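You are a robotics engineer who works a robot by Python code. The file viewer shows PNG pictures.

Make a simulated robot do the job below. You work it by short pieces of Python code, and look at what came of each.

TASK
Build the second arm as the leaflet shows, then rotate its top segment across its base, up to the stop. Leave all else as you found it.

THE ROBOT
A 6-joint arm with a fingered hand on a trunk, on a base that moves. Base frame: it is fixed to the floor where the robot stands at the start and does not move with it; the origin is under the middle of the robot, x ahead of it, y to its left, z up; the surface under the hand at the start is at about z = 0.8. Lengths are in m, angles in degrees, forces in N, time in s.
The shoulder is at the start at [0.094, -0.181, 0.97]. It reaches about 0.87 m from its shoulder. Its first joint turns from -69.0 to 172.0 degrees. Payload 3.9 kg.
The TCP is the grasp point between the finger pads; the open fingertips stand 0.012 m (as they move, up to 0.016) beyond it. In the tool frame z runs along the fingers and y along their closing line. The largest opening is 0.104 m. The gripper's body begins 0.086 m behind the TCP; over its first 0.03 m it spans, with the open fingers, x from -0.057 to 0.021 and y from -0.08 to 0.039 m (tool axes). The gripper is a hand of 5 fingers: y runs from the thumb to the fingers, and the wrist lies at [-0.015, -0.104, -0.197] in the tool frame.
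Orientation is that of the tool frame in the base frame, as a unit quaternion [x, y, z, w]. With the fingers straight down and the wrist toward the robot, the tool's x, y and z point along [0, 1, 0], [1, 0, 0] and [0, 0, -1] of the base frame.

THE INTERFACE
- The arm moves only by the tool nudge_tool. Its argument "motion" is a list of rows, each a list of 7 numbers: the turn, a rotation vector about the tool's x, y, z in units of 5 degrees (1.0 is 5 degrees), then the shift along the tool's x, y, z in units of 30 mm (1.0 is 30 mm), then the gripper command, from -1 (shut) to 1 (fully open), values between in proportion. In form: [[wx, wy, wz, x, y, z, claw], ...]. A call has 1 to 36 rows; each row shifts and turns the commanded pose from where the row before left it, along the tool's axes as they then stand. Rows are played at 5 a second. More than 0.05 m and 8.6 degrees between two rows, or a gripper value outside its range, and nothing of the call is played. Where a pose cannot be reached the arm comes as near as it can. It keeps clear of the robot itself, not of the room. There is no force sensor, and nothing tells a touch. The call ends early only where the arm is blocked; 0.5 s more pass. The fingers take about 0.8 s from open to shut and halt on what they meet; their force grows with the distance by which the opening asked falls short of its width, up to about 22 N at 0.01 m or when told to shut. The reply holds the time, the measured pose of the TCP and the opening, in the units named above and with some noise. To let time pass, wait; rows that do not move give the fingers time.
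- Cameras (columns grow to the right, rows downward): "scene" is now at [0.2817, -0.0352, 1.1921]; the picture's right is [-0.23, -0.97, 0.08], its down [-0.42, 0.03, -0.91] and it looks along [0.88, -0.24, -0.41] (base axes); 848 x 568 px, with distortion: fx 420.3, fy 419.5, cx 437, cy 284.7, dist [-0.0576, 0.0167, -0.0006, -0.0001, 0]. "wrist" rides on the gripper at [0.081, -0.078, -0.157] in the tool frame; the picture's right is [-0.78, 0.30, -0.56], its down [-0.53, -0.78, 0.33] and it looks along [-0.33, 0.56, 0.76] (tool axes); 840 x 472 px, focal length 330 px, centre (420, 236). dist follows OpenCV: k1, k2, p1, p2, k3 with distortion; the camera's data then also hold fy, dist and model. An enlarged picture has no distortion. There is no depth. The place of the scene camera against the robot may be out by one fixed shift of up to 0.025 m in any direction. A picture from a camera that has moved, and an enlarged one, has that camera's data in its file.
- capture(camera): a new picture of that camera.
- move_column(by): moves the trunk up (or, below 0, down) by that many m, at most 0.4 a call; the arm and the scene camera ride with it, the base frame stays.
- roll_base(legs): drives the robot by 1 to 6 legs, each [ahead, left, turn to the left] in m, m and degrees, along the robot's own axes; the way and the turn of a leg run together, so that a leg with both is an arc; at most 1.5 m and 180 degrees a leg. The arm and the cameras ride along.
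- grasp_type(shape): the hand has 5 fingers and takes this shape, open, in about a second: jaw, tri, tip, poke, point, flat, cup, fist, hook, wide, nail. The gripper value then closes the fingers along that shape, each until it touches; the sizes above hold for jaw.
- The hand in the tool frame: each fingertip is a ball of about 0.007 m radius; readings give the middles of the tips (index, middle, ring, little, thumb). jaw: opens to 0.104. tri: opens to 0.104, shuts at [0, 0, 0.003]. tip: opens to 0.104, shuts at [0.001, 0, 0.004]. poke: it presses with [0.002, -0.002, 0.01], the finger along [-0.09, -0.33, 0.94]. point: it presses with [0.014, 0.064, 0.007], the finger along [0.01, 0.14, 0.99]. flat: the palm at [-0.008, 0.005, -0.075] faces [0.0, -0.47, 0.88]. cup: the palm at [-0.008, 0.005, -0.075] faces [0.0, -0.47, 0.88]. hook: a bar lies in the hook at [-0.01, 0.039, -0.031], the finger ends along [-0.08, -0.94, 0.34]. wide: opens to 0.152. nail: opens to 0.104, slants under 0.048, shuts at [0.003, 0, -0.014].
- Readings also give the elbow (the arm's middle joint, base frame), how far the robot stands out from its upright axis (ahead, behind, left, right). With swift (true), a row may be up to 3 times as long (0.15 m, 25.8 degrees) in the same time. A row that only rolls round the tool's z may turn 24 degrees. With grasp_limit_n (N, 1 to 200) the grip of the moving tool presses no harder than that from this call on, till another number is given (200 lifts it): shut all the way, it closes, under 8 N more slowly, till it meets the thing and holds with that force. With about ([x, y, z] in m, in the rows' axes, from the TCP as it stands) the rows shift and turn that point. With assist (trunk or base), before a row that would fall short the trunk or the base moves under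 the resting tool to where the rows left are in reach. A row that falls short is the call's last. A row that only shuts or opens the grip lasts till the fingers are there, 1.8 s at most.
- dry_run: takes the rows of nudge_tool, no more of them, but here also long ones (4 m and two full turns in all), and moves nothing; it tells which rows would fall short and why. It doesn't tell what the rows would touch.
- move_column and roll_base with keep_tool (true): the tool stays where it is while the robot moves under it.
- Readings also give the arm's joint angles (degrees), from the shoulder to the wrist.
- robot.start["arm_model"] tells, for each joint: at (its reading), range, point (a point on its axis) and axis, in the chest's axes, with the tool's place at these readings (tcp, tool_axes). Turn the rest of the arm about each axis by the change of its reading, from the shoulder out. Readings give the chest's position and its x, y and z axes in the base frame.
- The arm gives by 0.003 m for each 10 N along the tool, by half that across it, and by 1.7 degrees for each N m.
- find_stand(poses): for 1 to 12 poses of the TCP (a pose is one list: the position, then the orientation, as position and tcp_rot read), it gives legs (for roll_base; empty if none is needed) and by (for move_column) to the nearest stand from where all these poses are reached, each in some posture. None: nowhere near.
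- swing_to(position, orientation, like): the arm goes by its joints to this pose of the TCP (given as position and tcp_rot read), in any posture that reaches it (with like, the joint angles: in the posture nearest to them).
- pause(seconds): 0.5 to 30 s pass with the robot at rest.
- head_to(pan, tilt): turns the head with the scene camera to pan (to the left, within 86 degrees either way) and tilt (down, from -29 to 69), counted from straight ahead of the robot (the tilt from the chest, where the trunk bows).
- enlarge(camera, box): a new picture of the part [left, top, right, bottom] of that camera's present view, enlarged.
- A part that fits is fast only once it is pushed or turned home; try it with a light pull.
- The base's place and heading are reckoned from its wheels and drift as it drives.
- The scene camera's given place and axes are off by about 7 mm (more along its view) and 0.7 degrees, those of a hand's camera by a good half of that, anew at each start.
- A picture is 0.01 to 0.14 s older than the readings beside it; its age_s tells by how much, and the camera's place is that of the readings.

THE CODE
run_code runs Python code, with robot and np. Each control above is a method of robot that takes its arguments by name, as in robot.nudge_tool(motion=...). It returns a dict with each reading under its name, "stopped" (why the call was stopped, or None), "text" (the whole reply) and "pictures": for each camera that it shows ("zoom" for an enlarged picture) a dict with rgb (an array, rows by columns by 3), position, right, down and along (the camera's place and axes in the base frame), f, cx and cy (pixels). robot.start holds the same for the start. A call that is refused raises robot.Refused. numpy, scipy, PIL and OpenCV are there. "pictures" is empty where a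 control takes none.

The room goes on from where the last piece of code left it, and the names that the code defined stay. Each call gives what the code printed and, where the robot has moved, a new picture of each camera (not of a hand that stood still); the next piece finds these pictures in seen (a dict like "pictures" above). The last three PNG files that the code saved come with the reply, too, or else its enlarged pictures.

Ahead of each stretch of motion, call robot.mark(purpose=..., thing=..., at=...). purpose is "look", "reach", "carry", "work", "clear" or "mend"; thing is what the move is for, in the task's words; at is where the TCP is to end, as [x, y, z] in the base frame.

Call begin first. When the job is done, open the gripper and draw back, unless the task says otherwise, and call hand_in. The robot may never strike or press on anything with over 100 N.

Request:
begin()

```text
The code runs in /workdir/runs/start0.
t: 0.0
position: [0.5168, -0.4952, 0.9374]
tcp_rot: [0.707, 0.707, -0.001, 0.0]
width: 0.1035
shape: jaw
fingertips: [[0.0064, 0.0586, 0.0032], [-0.011, 0.059, 0.0036], [-0.0276, 0.0588, 0.0007], [-0.0428, 0.0571, -0.0195], [-0.0002, -0.0591, 0.0023]]
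joint angles: [62.0, 71.3, 0.0, 105.4, 73.3, -100.7, 14.6]
elbow: [0.1904, -0.4967, 0.9121]
trunk travel left (down, up): [-0.1, 0.357]
robot x, y, heading: [-0.0021, -0.0001, 0.0]
stands out: [0.592, 0.284, 0.284, 0.569]
chest position: [0.0596, -0.0036, 0.9827]
chest axes: [[0.945, 0.0013, -0.3271], [0.0, 1.0, 0.0041], [0.3271, -0.0039, 0.945]]
head pan, tilt: [-14.0, 5.9]
at 0 s; pictures: scene, wrist
```

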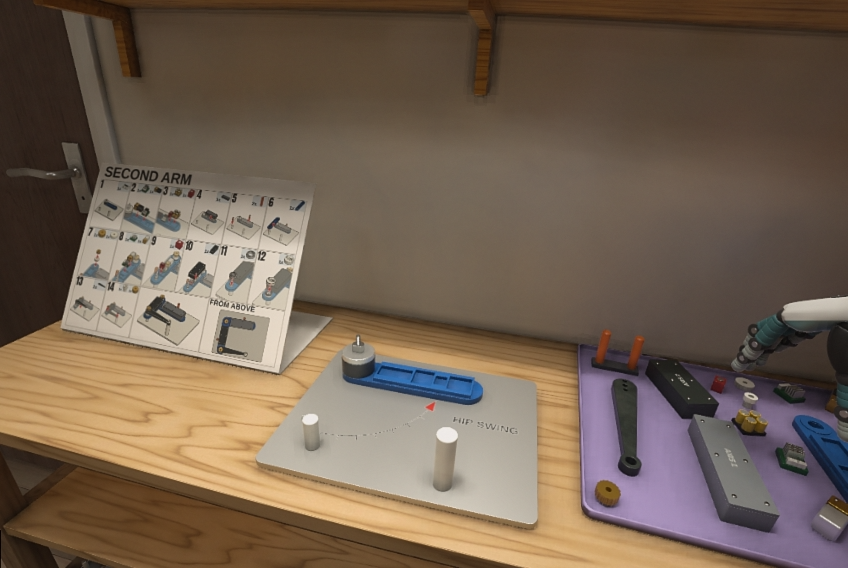

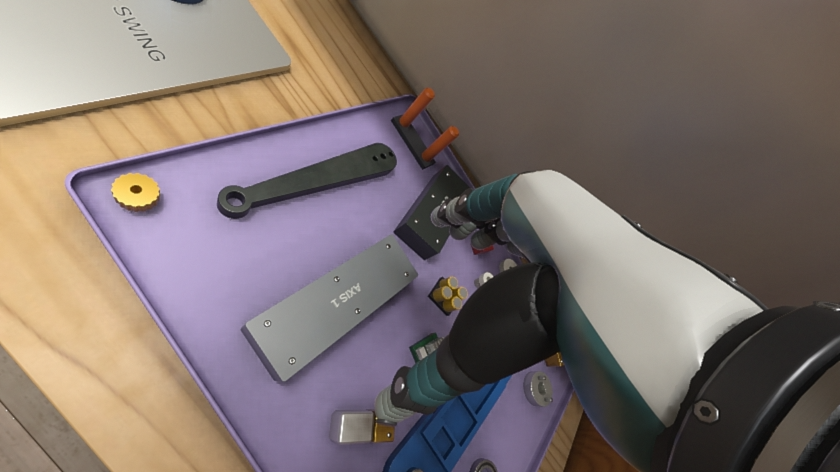

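```python
from PIL import Image
import json
print(robot.start.keys())
print(robot.start['arm_model'])
def save(p,name):
    Image.fromarray(p['rgb']).save(name)
r=robot.enlarge(camera='scene',box=[50,150,330,380])
p=r['pictures']['zoom']
print({k:(v if k!='rgb' else v.shape) for k,v in p.items()})
```

```text
dict_keys(['stopped', 'text', 't', 'position', 'tcp_rot', 'width', 'shape', 'fingertips', 'joint angles', 'elbow', 'trunk travel left (down, up)', 'robot x, y, heading', 'stands out', 'chest position', 'chest axes', 'head pan, tilt', 'pictures', 'arm_model'])
{'at': [62.0, 71.3, 0.0, 105.37, 73.32, -100.73, 14.65], 'range': [[-66.0, 170.0], [-23.0, 147.0], [0.0, 0.0], [2.0, 144.0], [-164.0, 164.0], [-115.0, 115.0], [-172.0, 172.0]], 'point': [[0.037, -0.1076, 0.0008], [0.0369, -0.1773, 0.0011], [0.0649, -0.2715, -0.0134], [0.1442, -0.491, -0.0208], [0.1924, -0.4937, 0.0684], [0.2784, -0.501, 0.2655], [0.3241, -0.5013, 0.2348]], 'axis': [[-0.0013, -1.0, 0.0039], [-0.4671, -0.0028, -0.8842], [0.0, 0.0, 0.0], [-0.838, -0.3177, 0.4437], [0.3756, 0.254, 0.8913], [0.1387, -0.9663, 0.2169], [0.8304, -0.0059, -0.5572]], 'slides': [False, False, False, False, False, False, False], 'tcp': [0.4418, -0.4875, 0.1133], 'tool_axes': [[0.0023, 1.0, -0.0072], [0.9447, 0.0002, 0.3278], [0.3278, -0.0075, -0.9447]]}
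{'position': array([ 0.2817, -0.0352,  1.1921]), 'right': array([-0.229 , -0.9705,  0.0753]), 'down': array([-0.4199,  0.0287, -0.9071]), 'along': array([ 0.8782, -0.2394, -0.4141]), 'f': 1000.4, 'cx': 1032.0, 'cy': 334.3, 'age_s': 0.044, 'rgb': (572, 848, 3)}
at 0 s; pictures: 002_zoom.png
```

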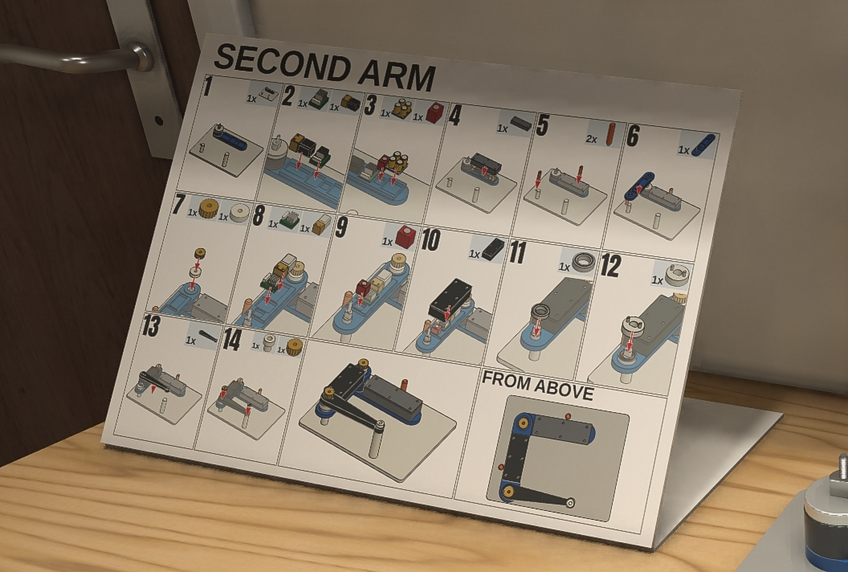

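```python
for box in ([85,170,175,240],[155,180,245,250],[220,185,310,255]):
    r=robot.enlarge(camera='scene',box=box)
```

```text
at 0 s; pictures: 003_zoom.png, 004_zoom.png, 005_zoom.png
```

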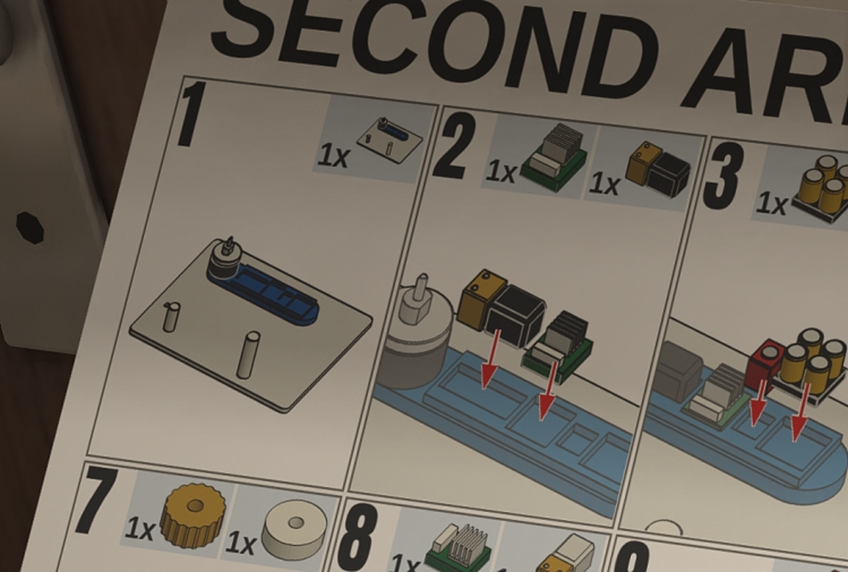

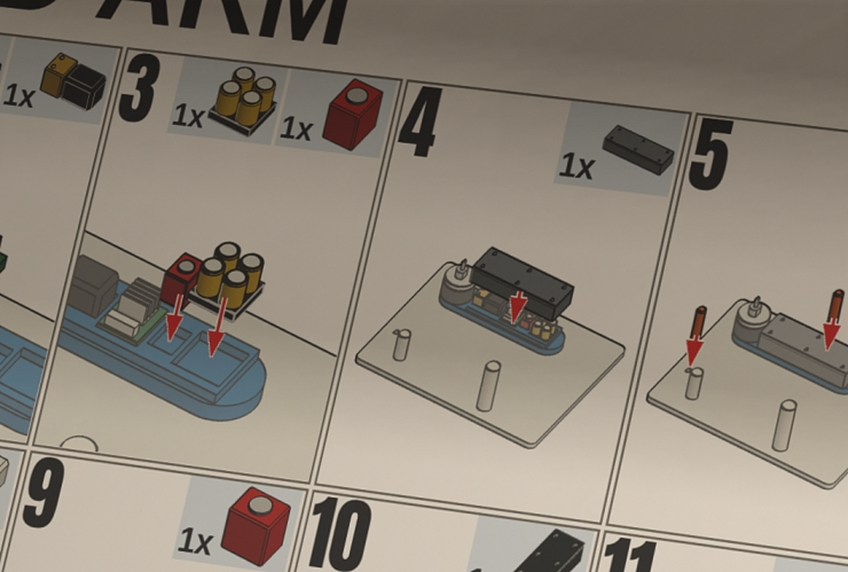

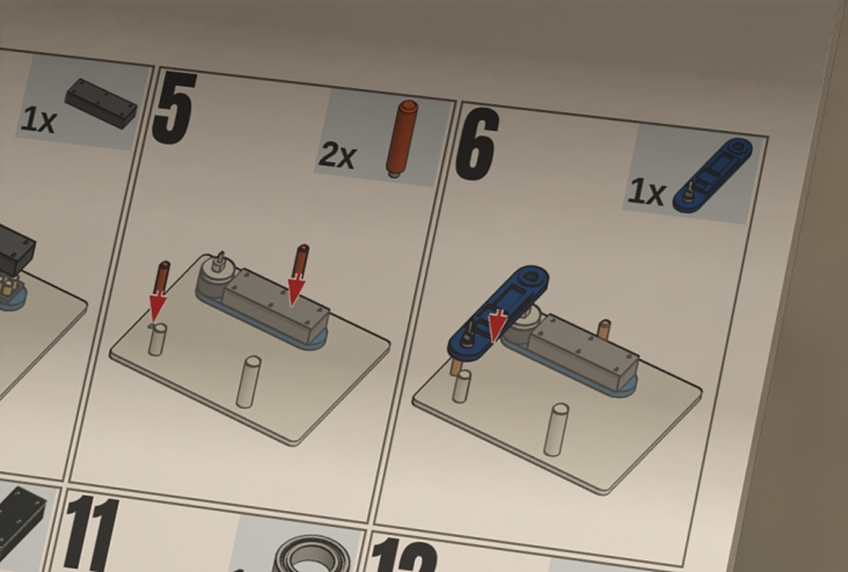

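```python
for box in ([72,222,162,292],[140,232,230,302],[210,240,300,310]):
    r=robot.enlarge(camera='scene',box=box)
```

```text
at 0 s; pictures: 006_zoom.png, 007_zoom.png, 008_zoom.png
```

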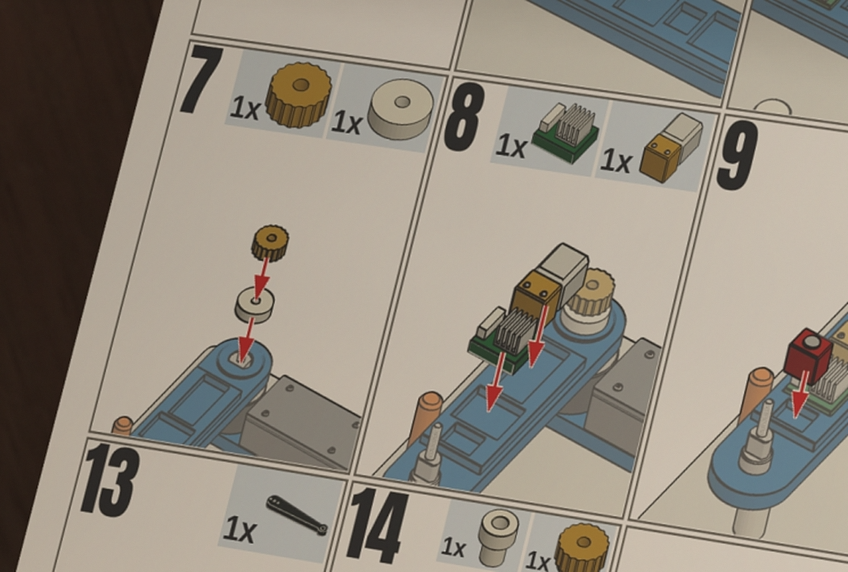

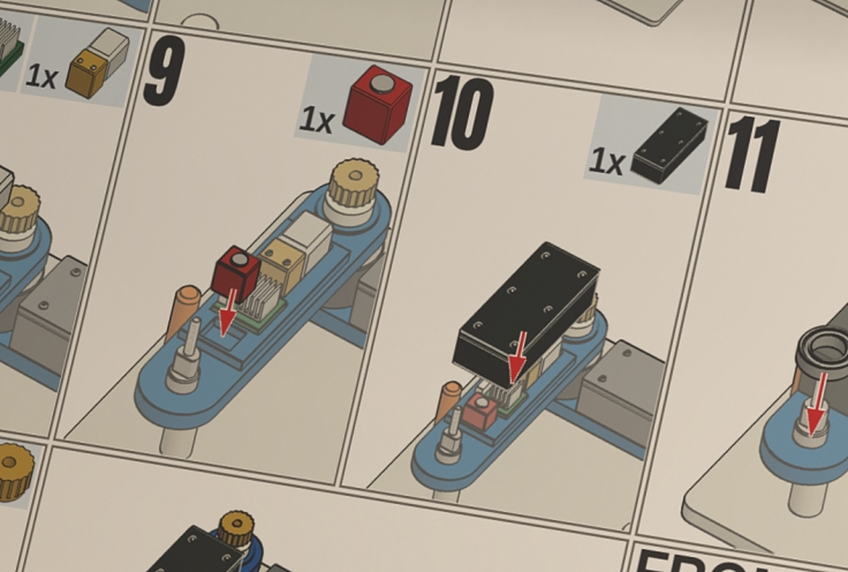

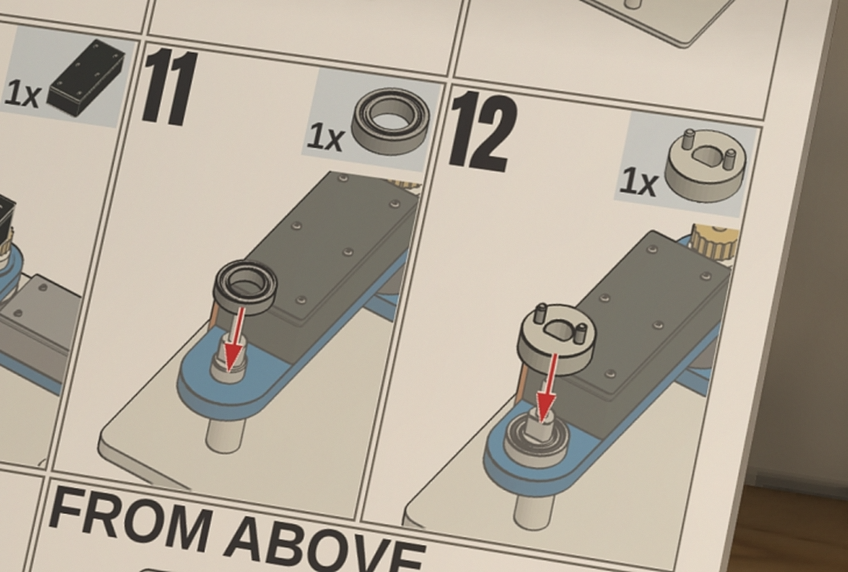

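```python
for box in ([60,270,150,340],[125,283,215,353],[200,295,290,365]):
    r=robot.enlarge(camera='scene',box=box)
```

```text
at 0 s; pictures: 009_zoom.png, 010_zoom.png, 011_zoom.png
```

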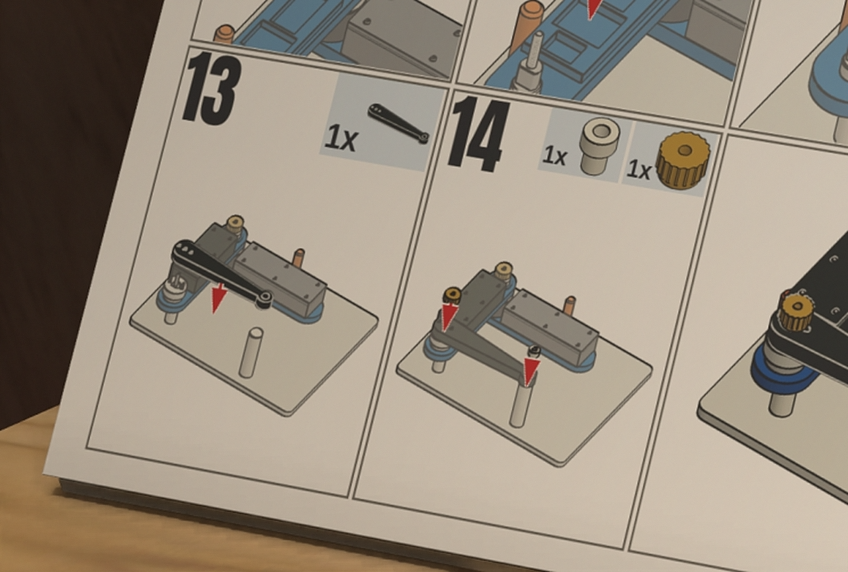

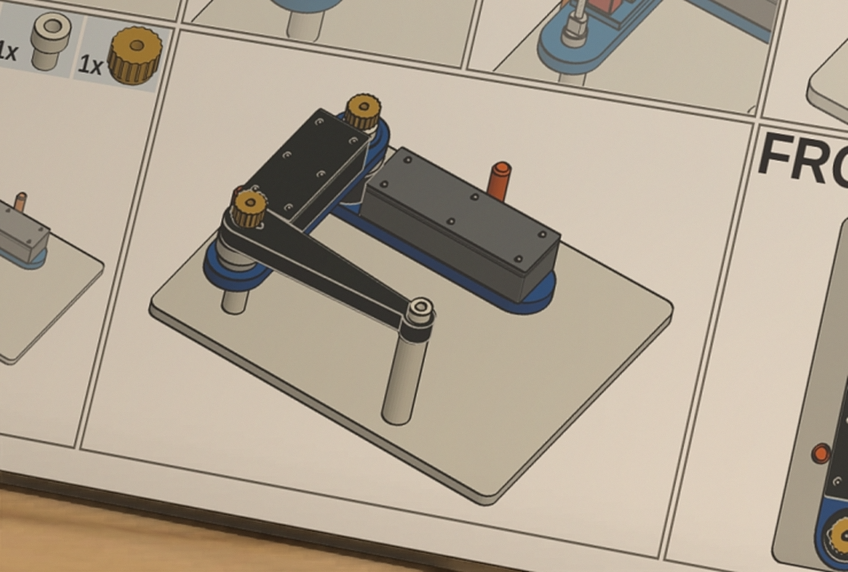

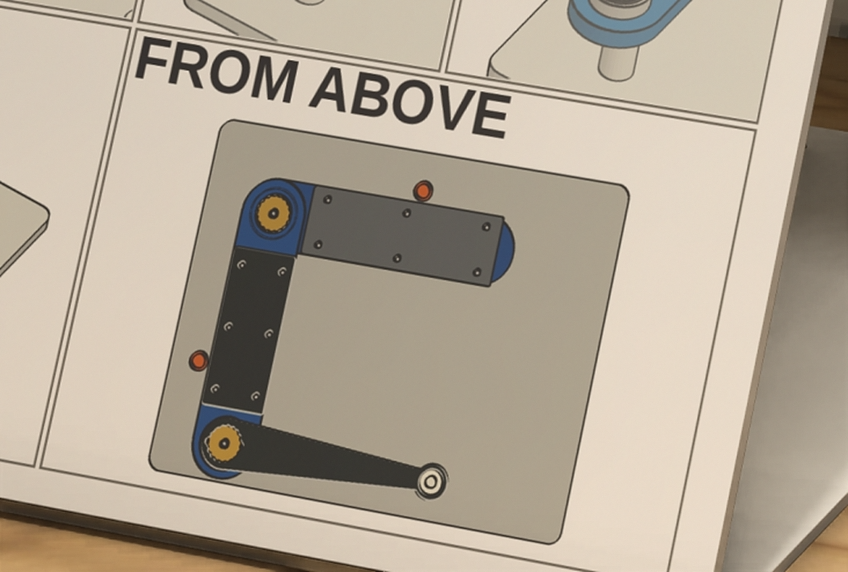

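```python
for box in ([250,320,550,530],[325,325,495,425],[560,300,848,568]):
    r=robot.enlarge(camera='scene',box=box)
```

```text
at 0 s; pictures: 012_zoom.png, 013_zoom.png, 014_zoom.png
```

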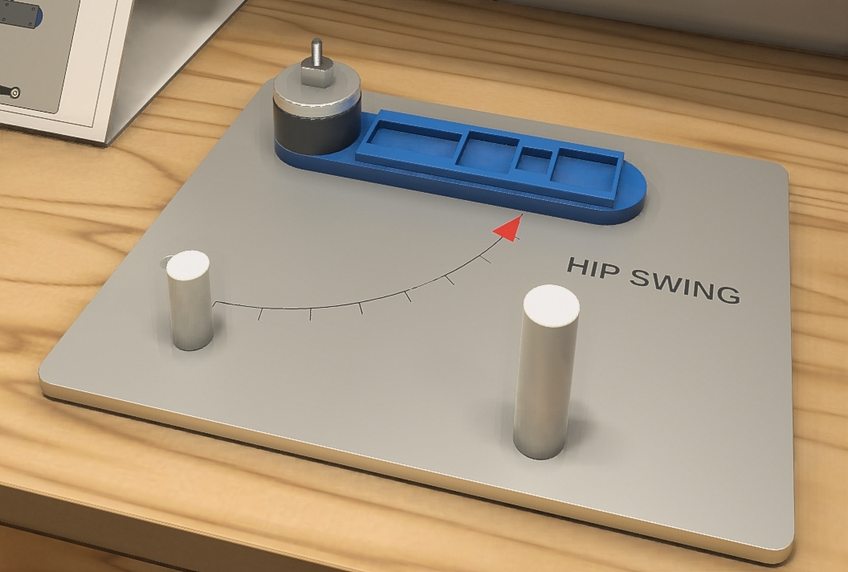

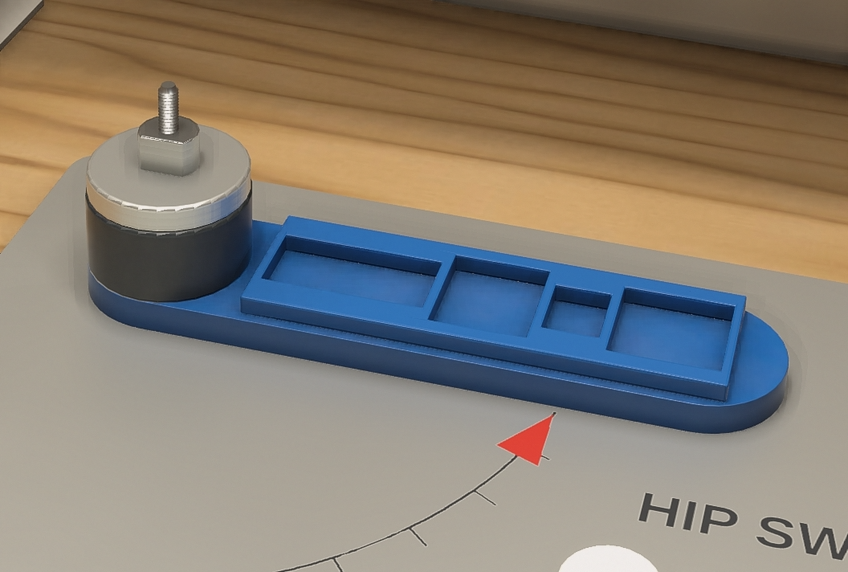

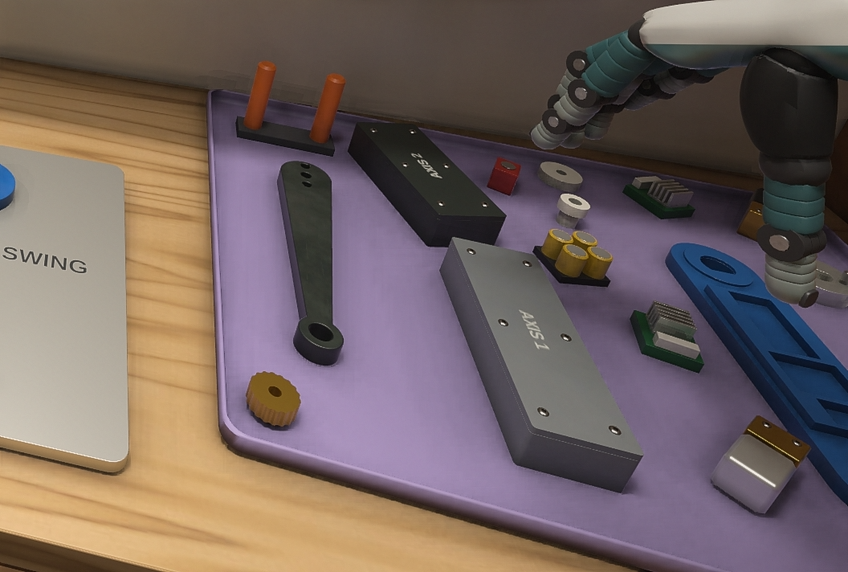

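```python
import cv2, os, pickle, time
from scipy.spatial.transform import Rotation as Rot
from scipy.optimize import least_squares
np.set_printoptions(precision=4,suppress=True,linewidth=150)
S0=robot.start
print(S0['text'])
for k,p in S0['pictures'].items():
    print(k,{a:(v if a!='rgb' else v.shape) for a,v in p.items()})
print(os.getcwd(), os.listdir('.'))
r=robot.capture(camera='wrist')
print({k:v for k,v in r.items() if k!='pictures'})
for box in ([60,130,340,290],[330,80,610,320],[300,290,620,472]):
    r=robot.enlarge(camera='wrist',box=box)
    p=r['pictures']['zoom']
    print({k:(v if k!='rgb' else v.shape) for k,v in p.items()})
```

```text
t: 0.0
position: [0.5168, -0.4952, 0.9374]
tcp_rot: [0.707, 0.707, -0.001, 0.0]
width: 0.1035
shape: jaw
fingertips: [[0.0064, 0.0586, 0.0032], [-0.011, 0.059, 0.0036], [-0.0276, 0.0588, 0.0007], [-0.0428, 0.0571, -0.0195], [-0.0002, -0.0591, 0.0023]]
joint angles: [62.0, 71.3, 0.0, 105.4, 73.3, -100.7, 14.6]
elbow: [0.1904, -0.4967, 0.9121]
trunk travel left (down, up): [-0.1, 0.357]
robot x, y, heading: [-0.0021, -0.0001, 0.0]
stands out: [0.592, 0.284, 0.284, 0.569]
chest position: [0.0596, -0.0036, 0.9827]
chest axes: [[0.945, 0.0013, -0.3271], [0.0, 1.0, 0.0041], [0.3271, -0.0039, 0.945]]
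head pan, tilt: [-14.0, 5.9]
scene {'position': array([ 0.2817, -0.0352,  1.1921]), 'right': array([-0.229 , -0.9705,  0.0753]), 'down': array([-0.4199,  0.0287, -0.9071]), 'along': array([ 0.8782, -0.2394, -0.4141]), 'f': 420.3, 'cx': 437.0, 'cy': 284.7, 'fy': 419.5, 'dist': array([-0.0576,  0.0167, -0.0006, -0.0001,  0.    ]), 'model': 'radial', 'age_s': 0.044, 'rgb': (568, 848, 3)}
wrist {'position': array([ 0.4374, -0.4137,  1.0951]), 'right': array([ 0.2965, -0.7768,  0.5555]), 'down': array([-0.7784, -0.5336, -0.3307]), 'along': array([ 0.5533, -0.3345, -0.7629]), 'f': 329.5, 'cx': 420.0, 'cy': 236.0, 'age_s': 0.045, 'rgb': (472, 840, 3)}
/workdir/runs/start0 ['now.json', '.link', '.new', '.mark', '.shown', 'printed.txt', 'pics']
{'stopped': None, 'text': 'taken', 'taken': ''}
{'position': array([ 0.4374, -0.4137,  1.0951]), 'right': array([ 0.2965, -0.7768,  0.5555]), 'down': array([-0.7784, -0.5336, -0.3307]), 'along': array([ 0.5533, -0.3345, -0.7629]), 'f': 972.1, 'cx': 1069.0, 'cy': 312.7, 'age_s': 0.045, 'rgb': (472, 840, 3)}
{'position': array([ 0.4374, -0.4137,  1.0951]), 'right': array([ 0.2965, -0.7768,  0.5555]), 'down': array([-0.7784, -0.5336, -0.3307]), 'along': array([ 0.5533, -0.3345, -0.7629]), 'f': 648.1, 'cx': 321.7, 'cy': 306.8, 'age_s': 0.045, 'rgb': (472, 840, 3)}
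{'position': array([ 0.4374, -0.4137,  1.0951]), 'right': array([ 0.2965, -0.7768,  0.5555]), 'down': array([-0.7784, -0.5336, -0.3307]), 'along': array([ 0.5533, -0.3345, -0.7629]), 'f': 854.6, 'cx': 316.3, 'cy': -140.0, 'age_s': 0.045, 'rgb': (472, 840, 3)}
at 0 s; pictures: 016_zoom.png, 017_zoom.png, 018_zoom.png
```

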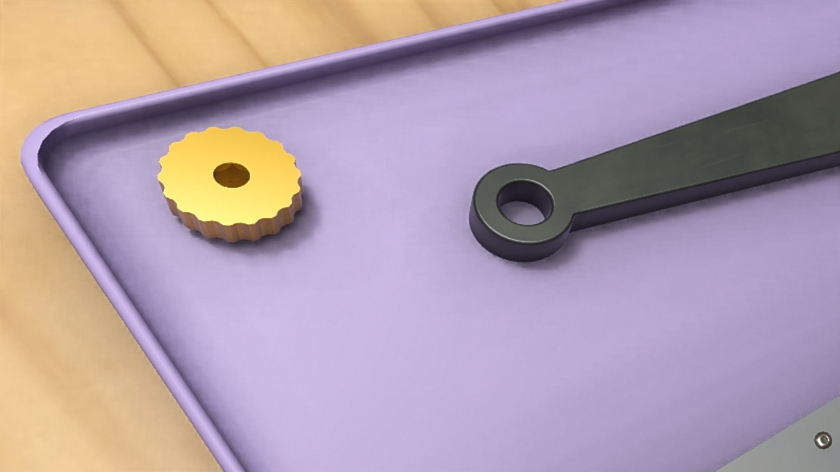

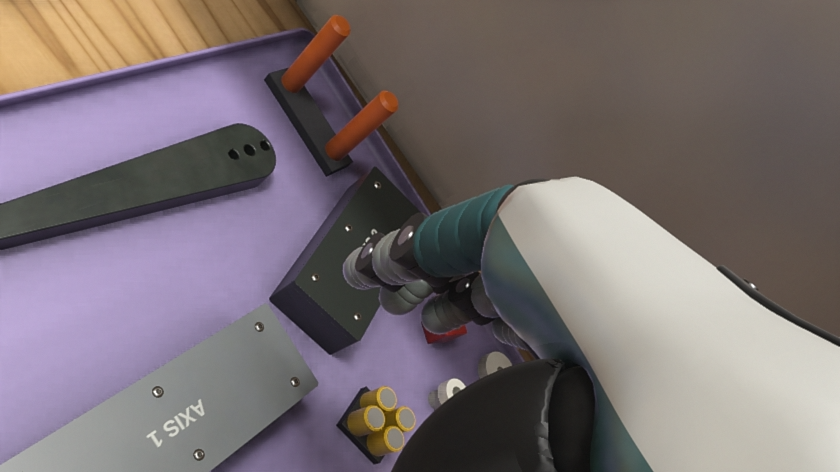

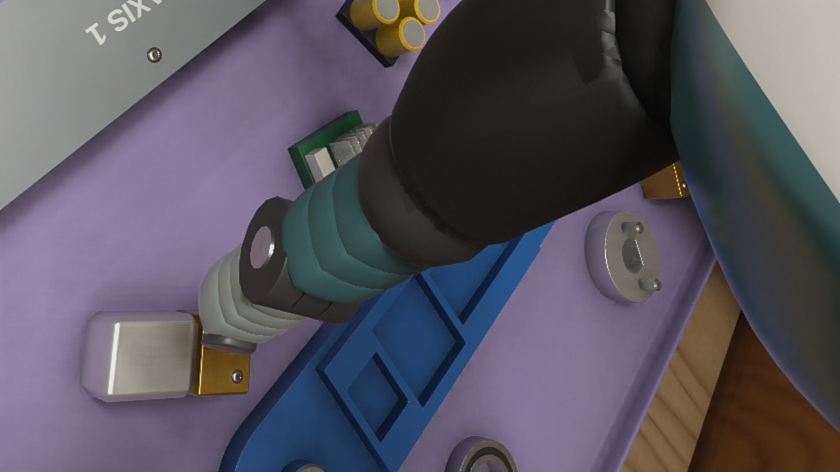

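```python
lib = r'''
import cv2, os, pickle, time
import numpy as np
from PIL import Image, ImageDraw
from scipy.spatial.transform import Rotation as Rot
from scipy.optimize import least_squares
def camR(p):
    R=np.stack([p['right'],p['down'],p['along']],1).astype(float)
    u,s,vt=np.linalg.svd(R); return u@vt
def proj(p,X):
    X=np.asarray(X,float); c=(X-np.asarray(p['position']))@camR(p)
    x=c[...,0]/c[...,2]; y=c[...,1]/c[...,2]
    if 'dist' in p:
        k1,k2,p1,p2,k3=p['dist']; r2=x*x+y*y; d=1+k1*r2+k2*r2*r2+k3*r2**3
        x,y=x*d+2*p1*x*y+p2*(r2+2*x*x), y*d+p1*(r2+2*y*y)+2*p2*x*y
    return np.stack([p['f']*x+p['cx'],p.get('fy',p['f'])*y+p['cy']],-1)
def ray(p,uv):
    uv=np.asarray(uv,float)
    x=(uv[...,0]-p['cx'])/p['f']; y=(uv[...,1]-p['cy'])/p.get('fy',p['f'])
    if 'dist' in p:
        k1,k2,p1,p2,k3=p['dist']; x0,y0=x,y
        for i in range(20):
            r2=x*x+y*y; d=1+k1*r2+k2*r2*r2+k3*r2**3
            x,y=(x0-2*p1*x*y-p2*(r2+2*x*x))/d,(y0-p1*(r2+2*y*y)-2*p2*x*y)/d
    d=np.stack([x,y,np.ones_like(x)],-1)@camR(p).T
    return d/np.linalg.norm(d,axis=-1,keepdims=True)
def onz(p,uv,z):
    d=ray(p,uv); o=np.asarray(p['position'],float)
    t=(z-o[2])/d[...,2]
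    return o+d*t[...,None]
def tri(obs):
    A=np.zeros((3,3)); b=np.zeros(3)
    for p,uv in obs:
        d=ray(p,uv); M=np.eye(3)-np.outer(d,d); A+=M; b+=M@np.asarray(p['position'])
    X=np.linalg.solve(A,b)
    res=[np.linalg.norm(np.cross(X-np.asarray(p['position']),ray(p,uv))) for p,uv in obs]
    return X,np.array(res)
def save(img,name):
    if isinstance(img,dict): img=img['rgb']
    Image.fromarray(np.ascontiguousarray(img)).save(name)
'''
open('lib1.py','w').write(lib); exec(lib)
t0=time.time()
r=robot.enlarge(camera='scene',box=[400,300,541,395]); print(time.time()-t0)
p=r['pictures']['zoom']; print({k:(v if k!='rgb' else v.shape) for k,v in p.items()})
r=robot.enlarge(camera='scene',box=[400,300,541,395]); p2=r['pictures']['zoom']
print(np.abs(p['rgb'].astype(int)-p2['rgb']).mean())
r=robot.enlarge(camera='wrist',box=[350,200,490,278.7]); 
p=r['pictures']['zoom']; print({k:(v if k!='rgb' else v.shape) for k,v in p.items()})
```

```text
1.4227921962738037
{'position': array([ 0.2817, -0.0352,  1.1921]), 'right': array([-0.229 , -0.9705,  0.0753]), 'down': array([-0.4199,  0.0287, -0.9071]), 'along': array([ 0.8782, -0.2394, -0.4141]), 'f': 2501.4, 'cx': 222.7, 'cy': -91.3, 'age_s': 0.044, 'rgb': (572, 848, 3)}
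0.7991469026256762
{'position': array([ 0.4374, -0.4137,  1.0951]), 'right': array([ 0.2965, -0.7768,  0.5555]), 'down': array([-0.7784, -0.5336, -0.3307]), 'along': array([ 0.5533, -0.3345, -0.7629]), 'f': 1976.4, 'cx': 420.0, 'cy': 215.9, 'age_s': 0.045, 'rgb': (472, 840, 3)}
at 0 s; pictures: 019_zoom.png, 020_zoom.png, 021_zoom.png
```

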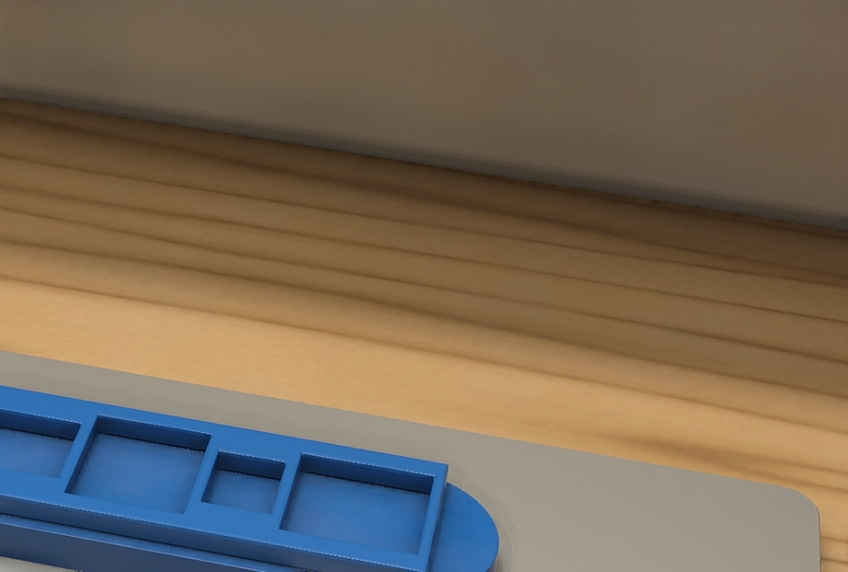

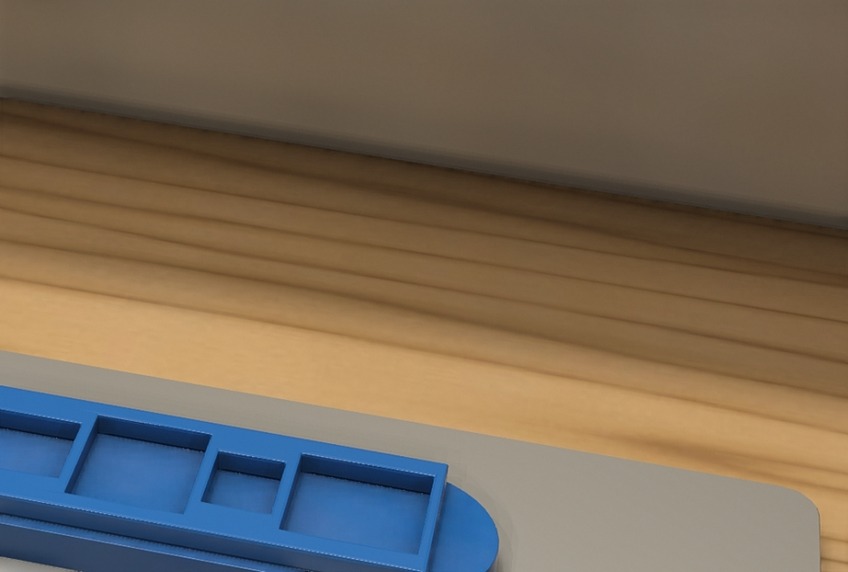

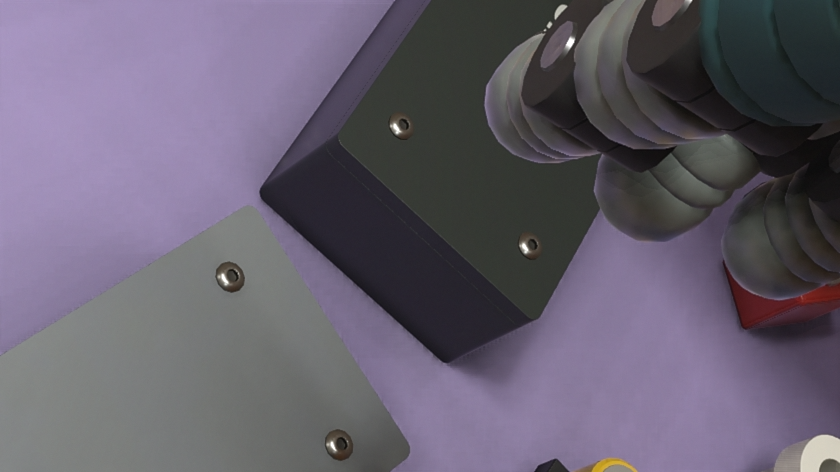

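```python
lib2 = r'''
VIEWS=globals().get('VIEWS',{})
LAST=globals().get('LAST',{})
def zoom(cam,box):
    return robot.enlarge(camera=cam,box=[float(b) for b in box])['pictures']['zoom']
def mosaic(cam,box,Z=6.0):
    W,H=(848,568) if cam=='scene' else (840,472)
    tw,th=W/Z,H/Z
    l,t,r_,b=box
    nx=max(1,int(np.ceil((r_-l-tw)/(tw*0.93)-1e-6))+1); ny=max(1,int(np.ceil((b-t-th)/(th*0.93)-1e-6))+1)
    xs=np.linspace(l,r_-tw,nx) if nx>1 else [(l+r_-tw)/2]
    ys=np.linspace(t,b-th,ny) if ny>1 else [(t+b-th)/2]
    tiles=[]
    for y in ys:
        for x in xs:
            x=min(max(x,0),W-tw); y=min(max(y,0),H-th)
            tiles.append(zoom(cam,[x,y,x+tw,y+th]))
    F=(420.3 if cam=='scene' else 329.5)*Z
    ex=[]
    for p in tiles:
        h,w=p['rgb'].shape[:2]
        ex.append([-p['cx']/p['f'],-p['cy']/p['f'],(w-p['cx'])/p['f'],(h-p['cy'])/p['f']])
    ex=np.array(ex); x0,y0=ex[:,0].min(),ex[:,1].min(); x1,y1=ex[:,2].max(),ex[:,3].max()
    OW,OH=int((x1-x0)*F),int((y1-y0)*F); cx,cy=-x0*F,-y0*F
    acc=np.zeros((OH,OW,3),np.float32); ws=np.zeros((OH,OW),np.float32)
    for p in tiles:
        h,w=p['rgb'].shape[:2]; s=F/p['f']
        M=np.array([[s,0,cx-s*p['cx']+0.5*s-0.5],[0,s,cy-s*p['cy']+0.5*s-0.5]])
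        wy=np.minimum(np.arange(h)+0.2,h-np.arange(h)-0.8); wx=np.minimum(np.arange(w)+0.2,w-np.arange(w)-0.8)
        wt=np.minimum(np.minimum(wy[:,None],wx[None,:]),20).astype(np.float32)
        wi=cv2.warpAffine(wt,M,(OW,OH),flags=cv2.INTER_LINEAR)
        im=cv2.warpAffine(p['rgb'],M,(OW,OH),flags=cv2.INTER_CUBIC,borderMode=cv2.BORDER_REPLICATE)
        acc+=im*wi[...,None]; ws+=wi
    out=dict(tiles[0]); out.update(rgb=(acc/np.maximum(ws,1e-6)[...,None]).clip(0,255).astype(np.uint8),f=F,cx=cx,cy=cy,cam=cam)
    out['state']=dict(LAST)
    return out
def keep(name,v):
    VIEWS[name]=v
    pickle.dump(v,open('v_%s.pkl'%name,'wb'))
    return v
def crop(p,box,scale=1.0):
    l,t,r_,b=box
    M=np.array([[scale,0,-l*scale+0.5*scale-0.5],[0,scale,-t*scale+0.5*scale-0.5]])
    src=p['rgb']
    if scale<0.7: src=cv2.GaussianBlur(src,(0,0),0.4/scale)
    im=cv2.warpAffine(src,M,(int((r_-l)*scale),int((b-t)*scale)),flags=cv2.INTER_CUBIC)
    q=dict(p); q.update(rgb=im,f=p['f']*scale,cx=(p['cx']-l)*scale,cy=(p['cy']-t)*scale)
    if 'fy' in p: q['fy']=p['fy']*scale
    return q
def gam(im,g=0.7):
    return (255*(im/255.)**g).astype(np.uint8)
def showcrop(p,box,name,scale=None,step=None,g=1.0,pts=None,lines=None):
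    l,t,r_,b=box
    if scale is None: scale=min(1100/(r_-l),900/(b-t))
    q=crop(p,box,scale); im=Image.fromarray(gam(q['rgb'],g)); d=ImageDraw.Draw(im,'RGBA')
    if step is None: step=[s for s in (5,10,20,50,100,200,500,1000) if s*scale>=60][0]
    if step:
        for u in range(int(np.ceil(l/step))*step,int(r_),step):
            d.line([((u-l)*scale,0),((u-l)*scale,8)],fill=(255,255,0,255)); d.text(((u-l)*scale+2,8),str(u),fill=(255,255,0,255))
            for v in range(int(np.ceil(t/step))*step,int(b),step):
                x,y=(u-l)*scale,(v-t)*scale; d.line([(x-3,y),(x+3,y)],fill=(255,255,0,150)); d.line([(x,y-3),(x,y+3)],fill=(255,255,0,150))
        for v in range(int(np.ceil(t/step))*step,int(b),step):
            d.text((2,(v-t)*scale-5),str(v),fill=(255,255,0,255))
    a=np.array(im)
    if lines is not None:
        for L in lines:
            col=(0,255,0)
            if isinstance(L,tuple): L,col=L
            uv=(proj(q,np.asarray(L))-0.5)*16
            cv2.polylines(a,[uv.astype(np.int32)],False,col,1,cv2.LINE_AA,4)
    if pts is not None:
        for uv in proj(q,np.asarray(pts).reshape(-1,3)):
            cv2.circle(a,tuple(((uv-0.5)*16).astype(int).tolist()),40,(255,0,255),1,cv2.LINE_AA,4)
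    if name: save(a,name)
    return a
'''
open('lib2.py','w').write(lib2); exec(lib2)
LAST.update({k:v for k,v in S0.items() if k not in('pictures','text','arm_model')})
t0=time.time()
keep('s0',mosaic('scene',[245,300,848,568]))
print(time.time()-t0)
keep('w0',mosaic('wrist',[0,0,620,472]))
print(time.time()-t0)
for k in ('s0','w0'):
    v=VIEWS[k]; print(v['rgb'].shape)
    showcrop(v,[0,0,v['rgb'].shape[1],v['rgb'].shape[0]],k+'.png')
```

```text
28.71394681930542
97.23330402374268
(1714, 3802, 3)
(2831, 3719, 3)
at 0 s; pictures: s0.png, w0.png
```

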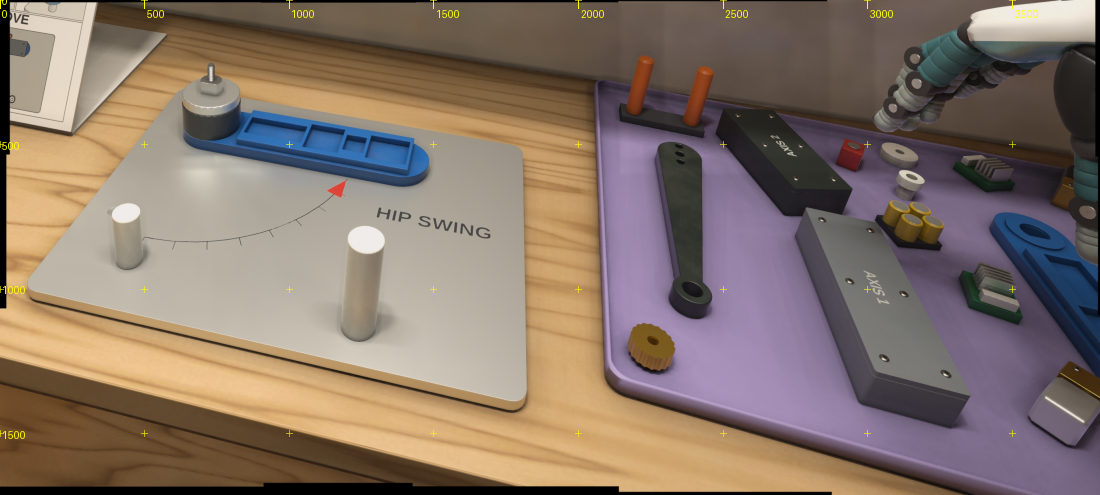

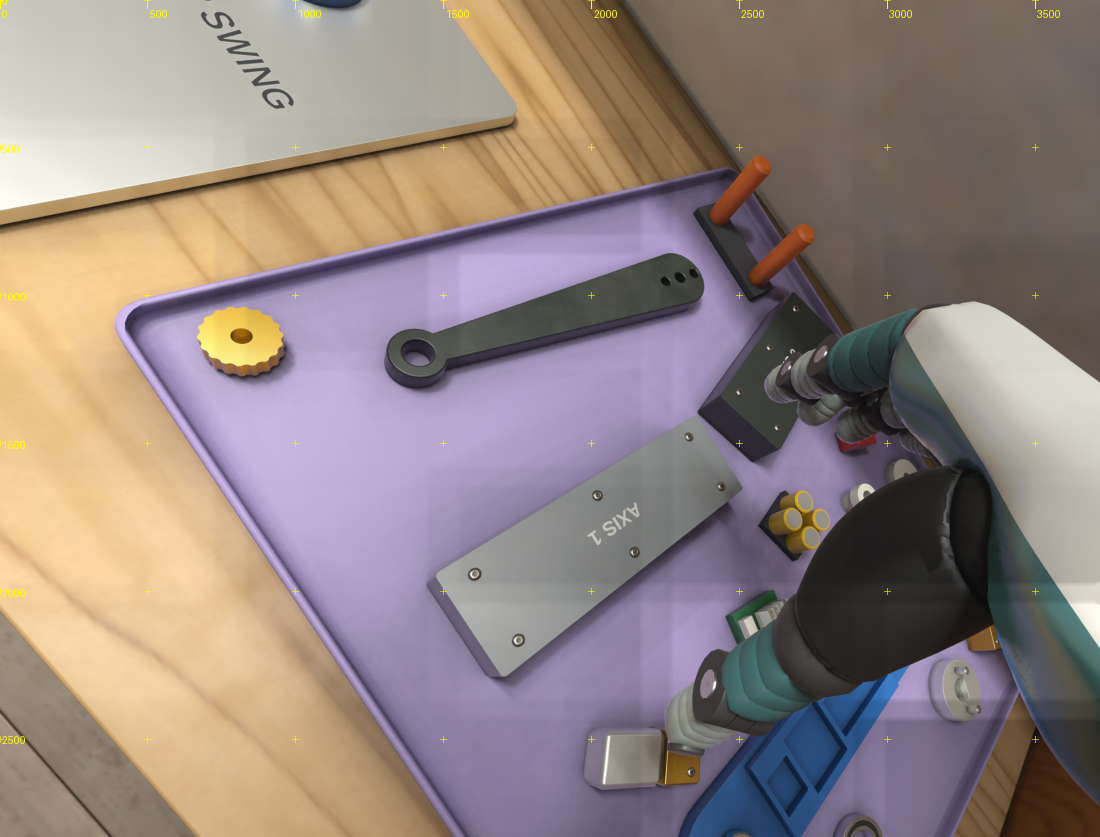

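```python
v=keep('leaf',mosaic('scene',[55,155,320,380]))
print(v['rgb'].shape)
showcrop(v,[0,0,v['rgb'].shape[1],v['rgb'].shape[0]],'leaf.png')
```

```text
(1432, 1683, 3)
at 0 s; pictures: leaf.png
```

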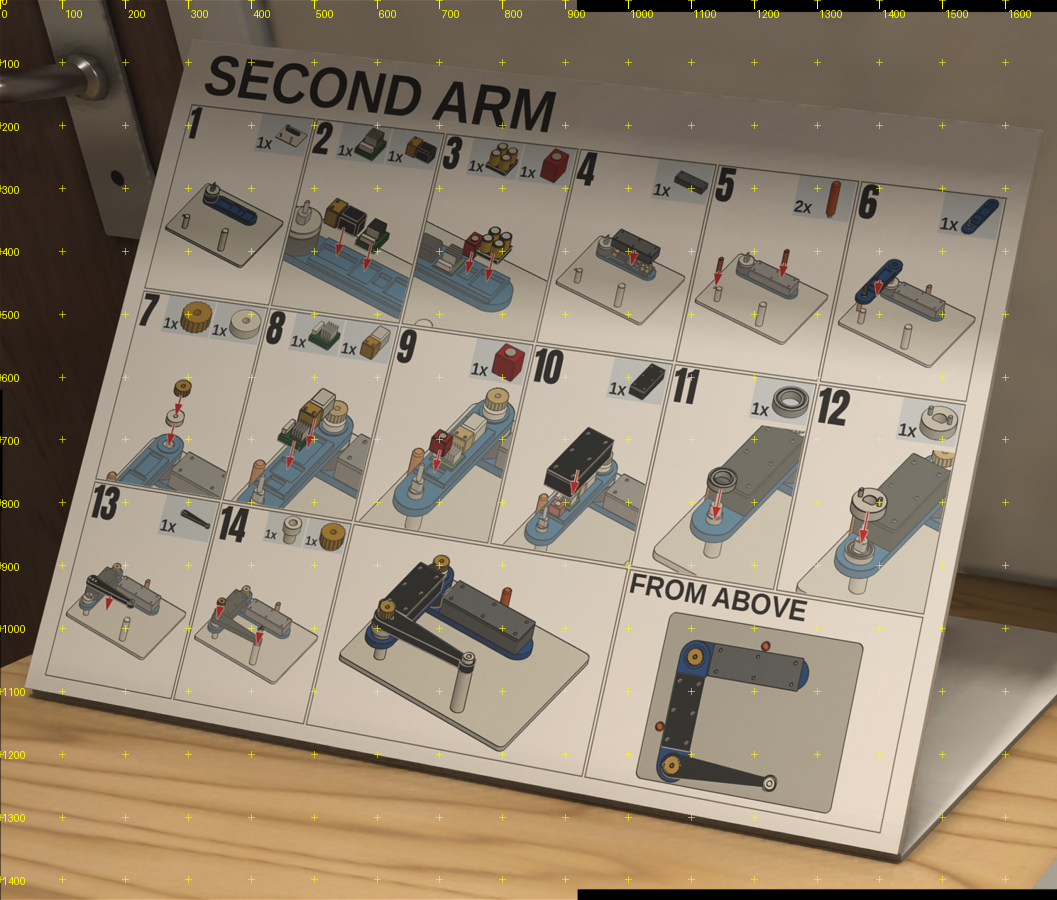

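```python
v=VIEWS['leaf']
C=np.array([[305,166],[1602,316],[1400,1326],[72,1073]],float)
K=np.array([[v['f'],0,v['cx']],[0,v['f'],v['cy']],[0,0,1]])
Hh=cv2.getPerspectiveTransform(np.float32([[0,0],[1,0],[1,1],[0,1]]),np.float32(C))
M=np.linalg.inv(K)@Hh
asp=np.linalg.norm(M[:,0])/np.linalg.norm(M[:,1]); print(asp, M[:,0]@M[:,1]/np.linalg.norm(M[:,0])/np.linalg.norm(M[:,1]))
Wd=3000; Ht=int(Wd/asp)
Hh=cv2.getPerspectiveTransform(np.float32(C),np.float32([[0,0],[Wd,0],[Wd,Ht],[0,Ht]]))
LEAF=cv2.warpPerspective(v['rgb'],Hh,(Wd,Ht),flags=cv2.INTER_CUBIC)
LEAF=gam(LEAF,0.75)
print(LEAF.shape)
h3=Ht//3
save(LEAF[:h3+20,500:1500],'l1.png'); save(LEAF[h3:2*h3+20,0:1500],'l2.png'); save(LEAF[h3:2*h3+20,1500:],'l3.png')
```

```text
1.534947342187618 -0.0013302066311238086
(1954, 3000, 3)
at 0 s; pictures: l1.png, l2.png, l3.png
```

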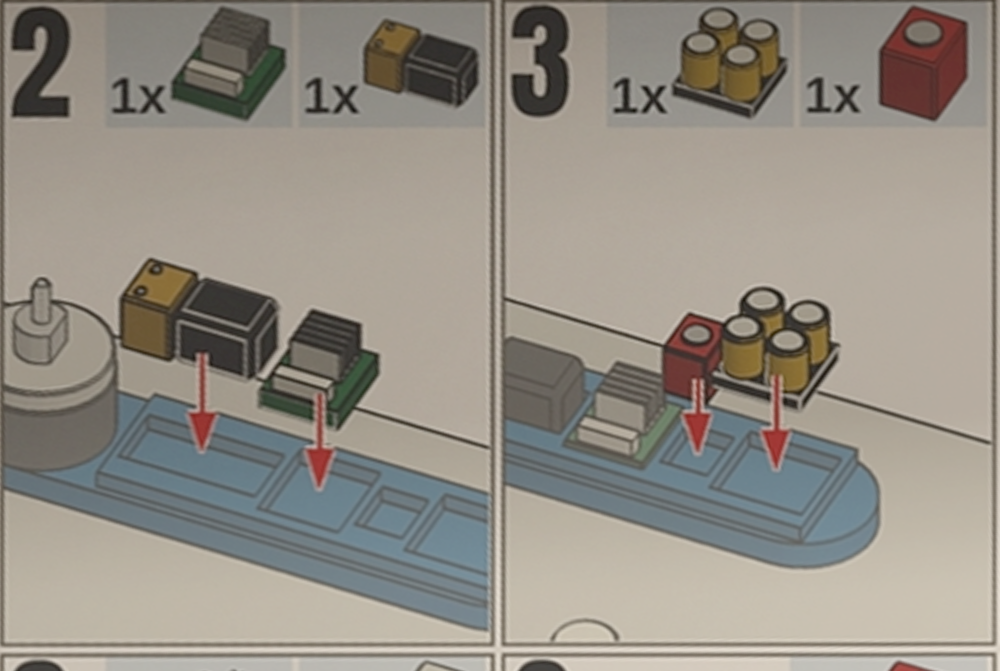

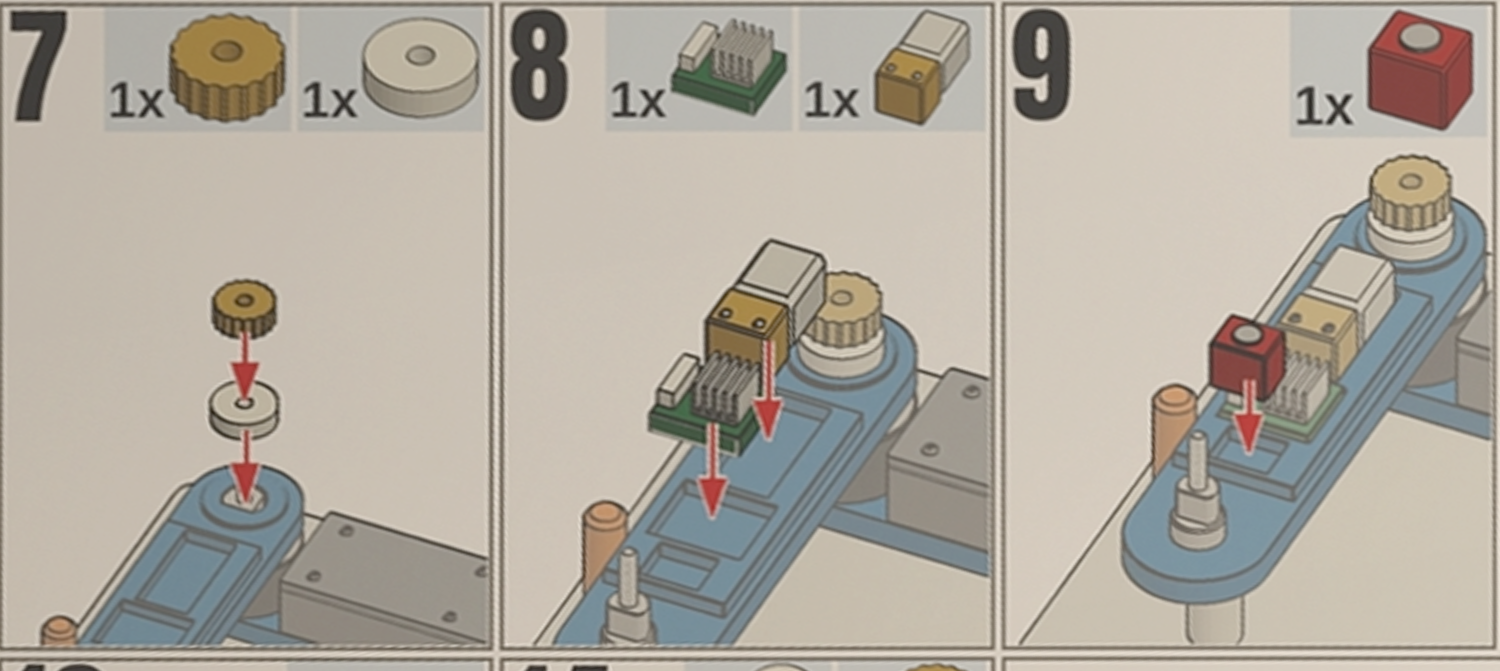

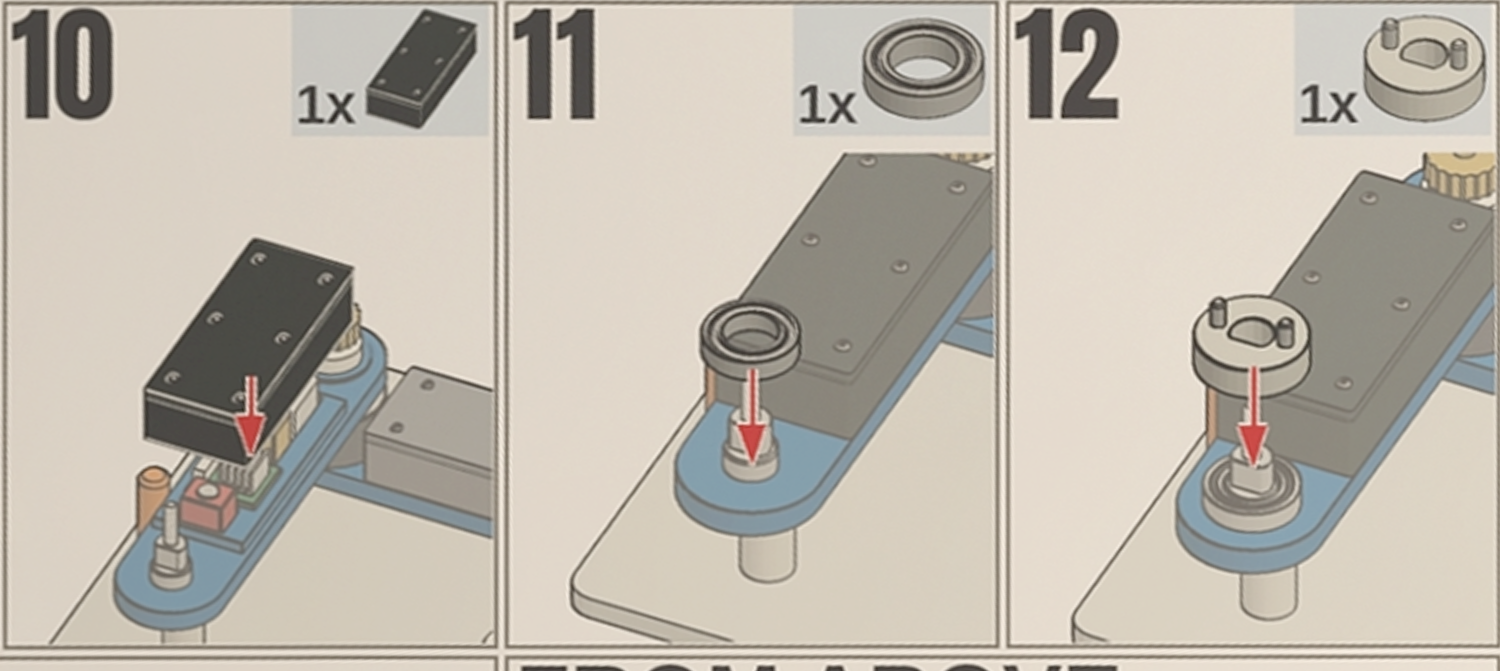

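```python
save(LEAF[:h3+20,1500:],'l1.png'); save(LEAF[2*h3:,0:2000],'l2.png'); save(cv2.resize(LEAF[2*h3:,2000:],None,fx=1.4,fy=1.4,interpolation=cv2.INTER_CUBIC),'l3.png')
```

```text
at 0 s; pictures: l1.png, l2.png, l3.png
```

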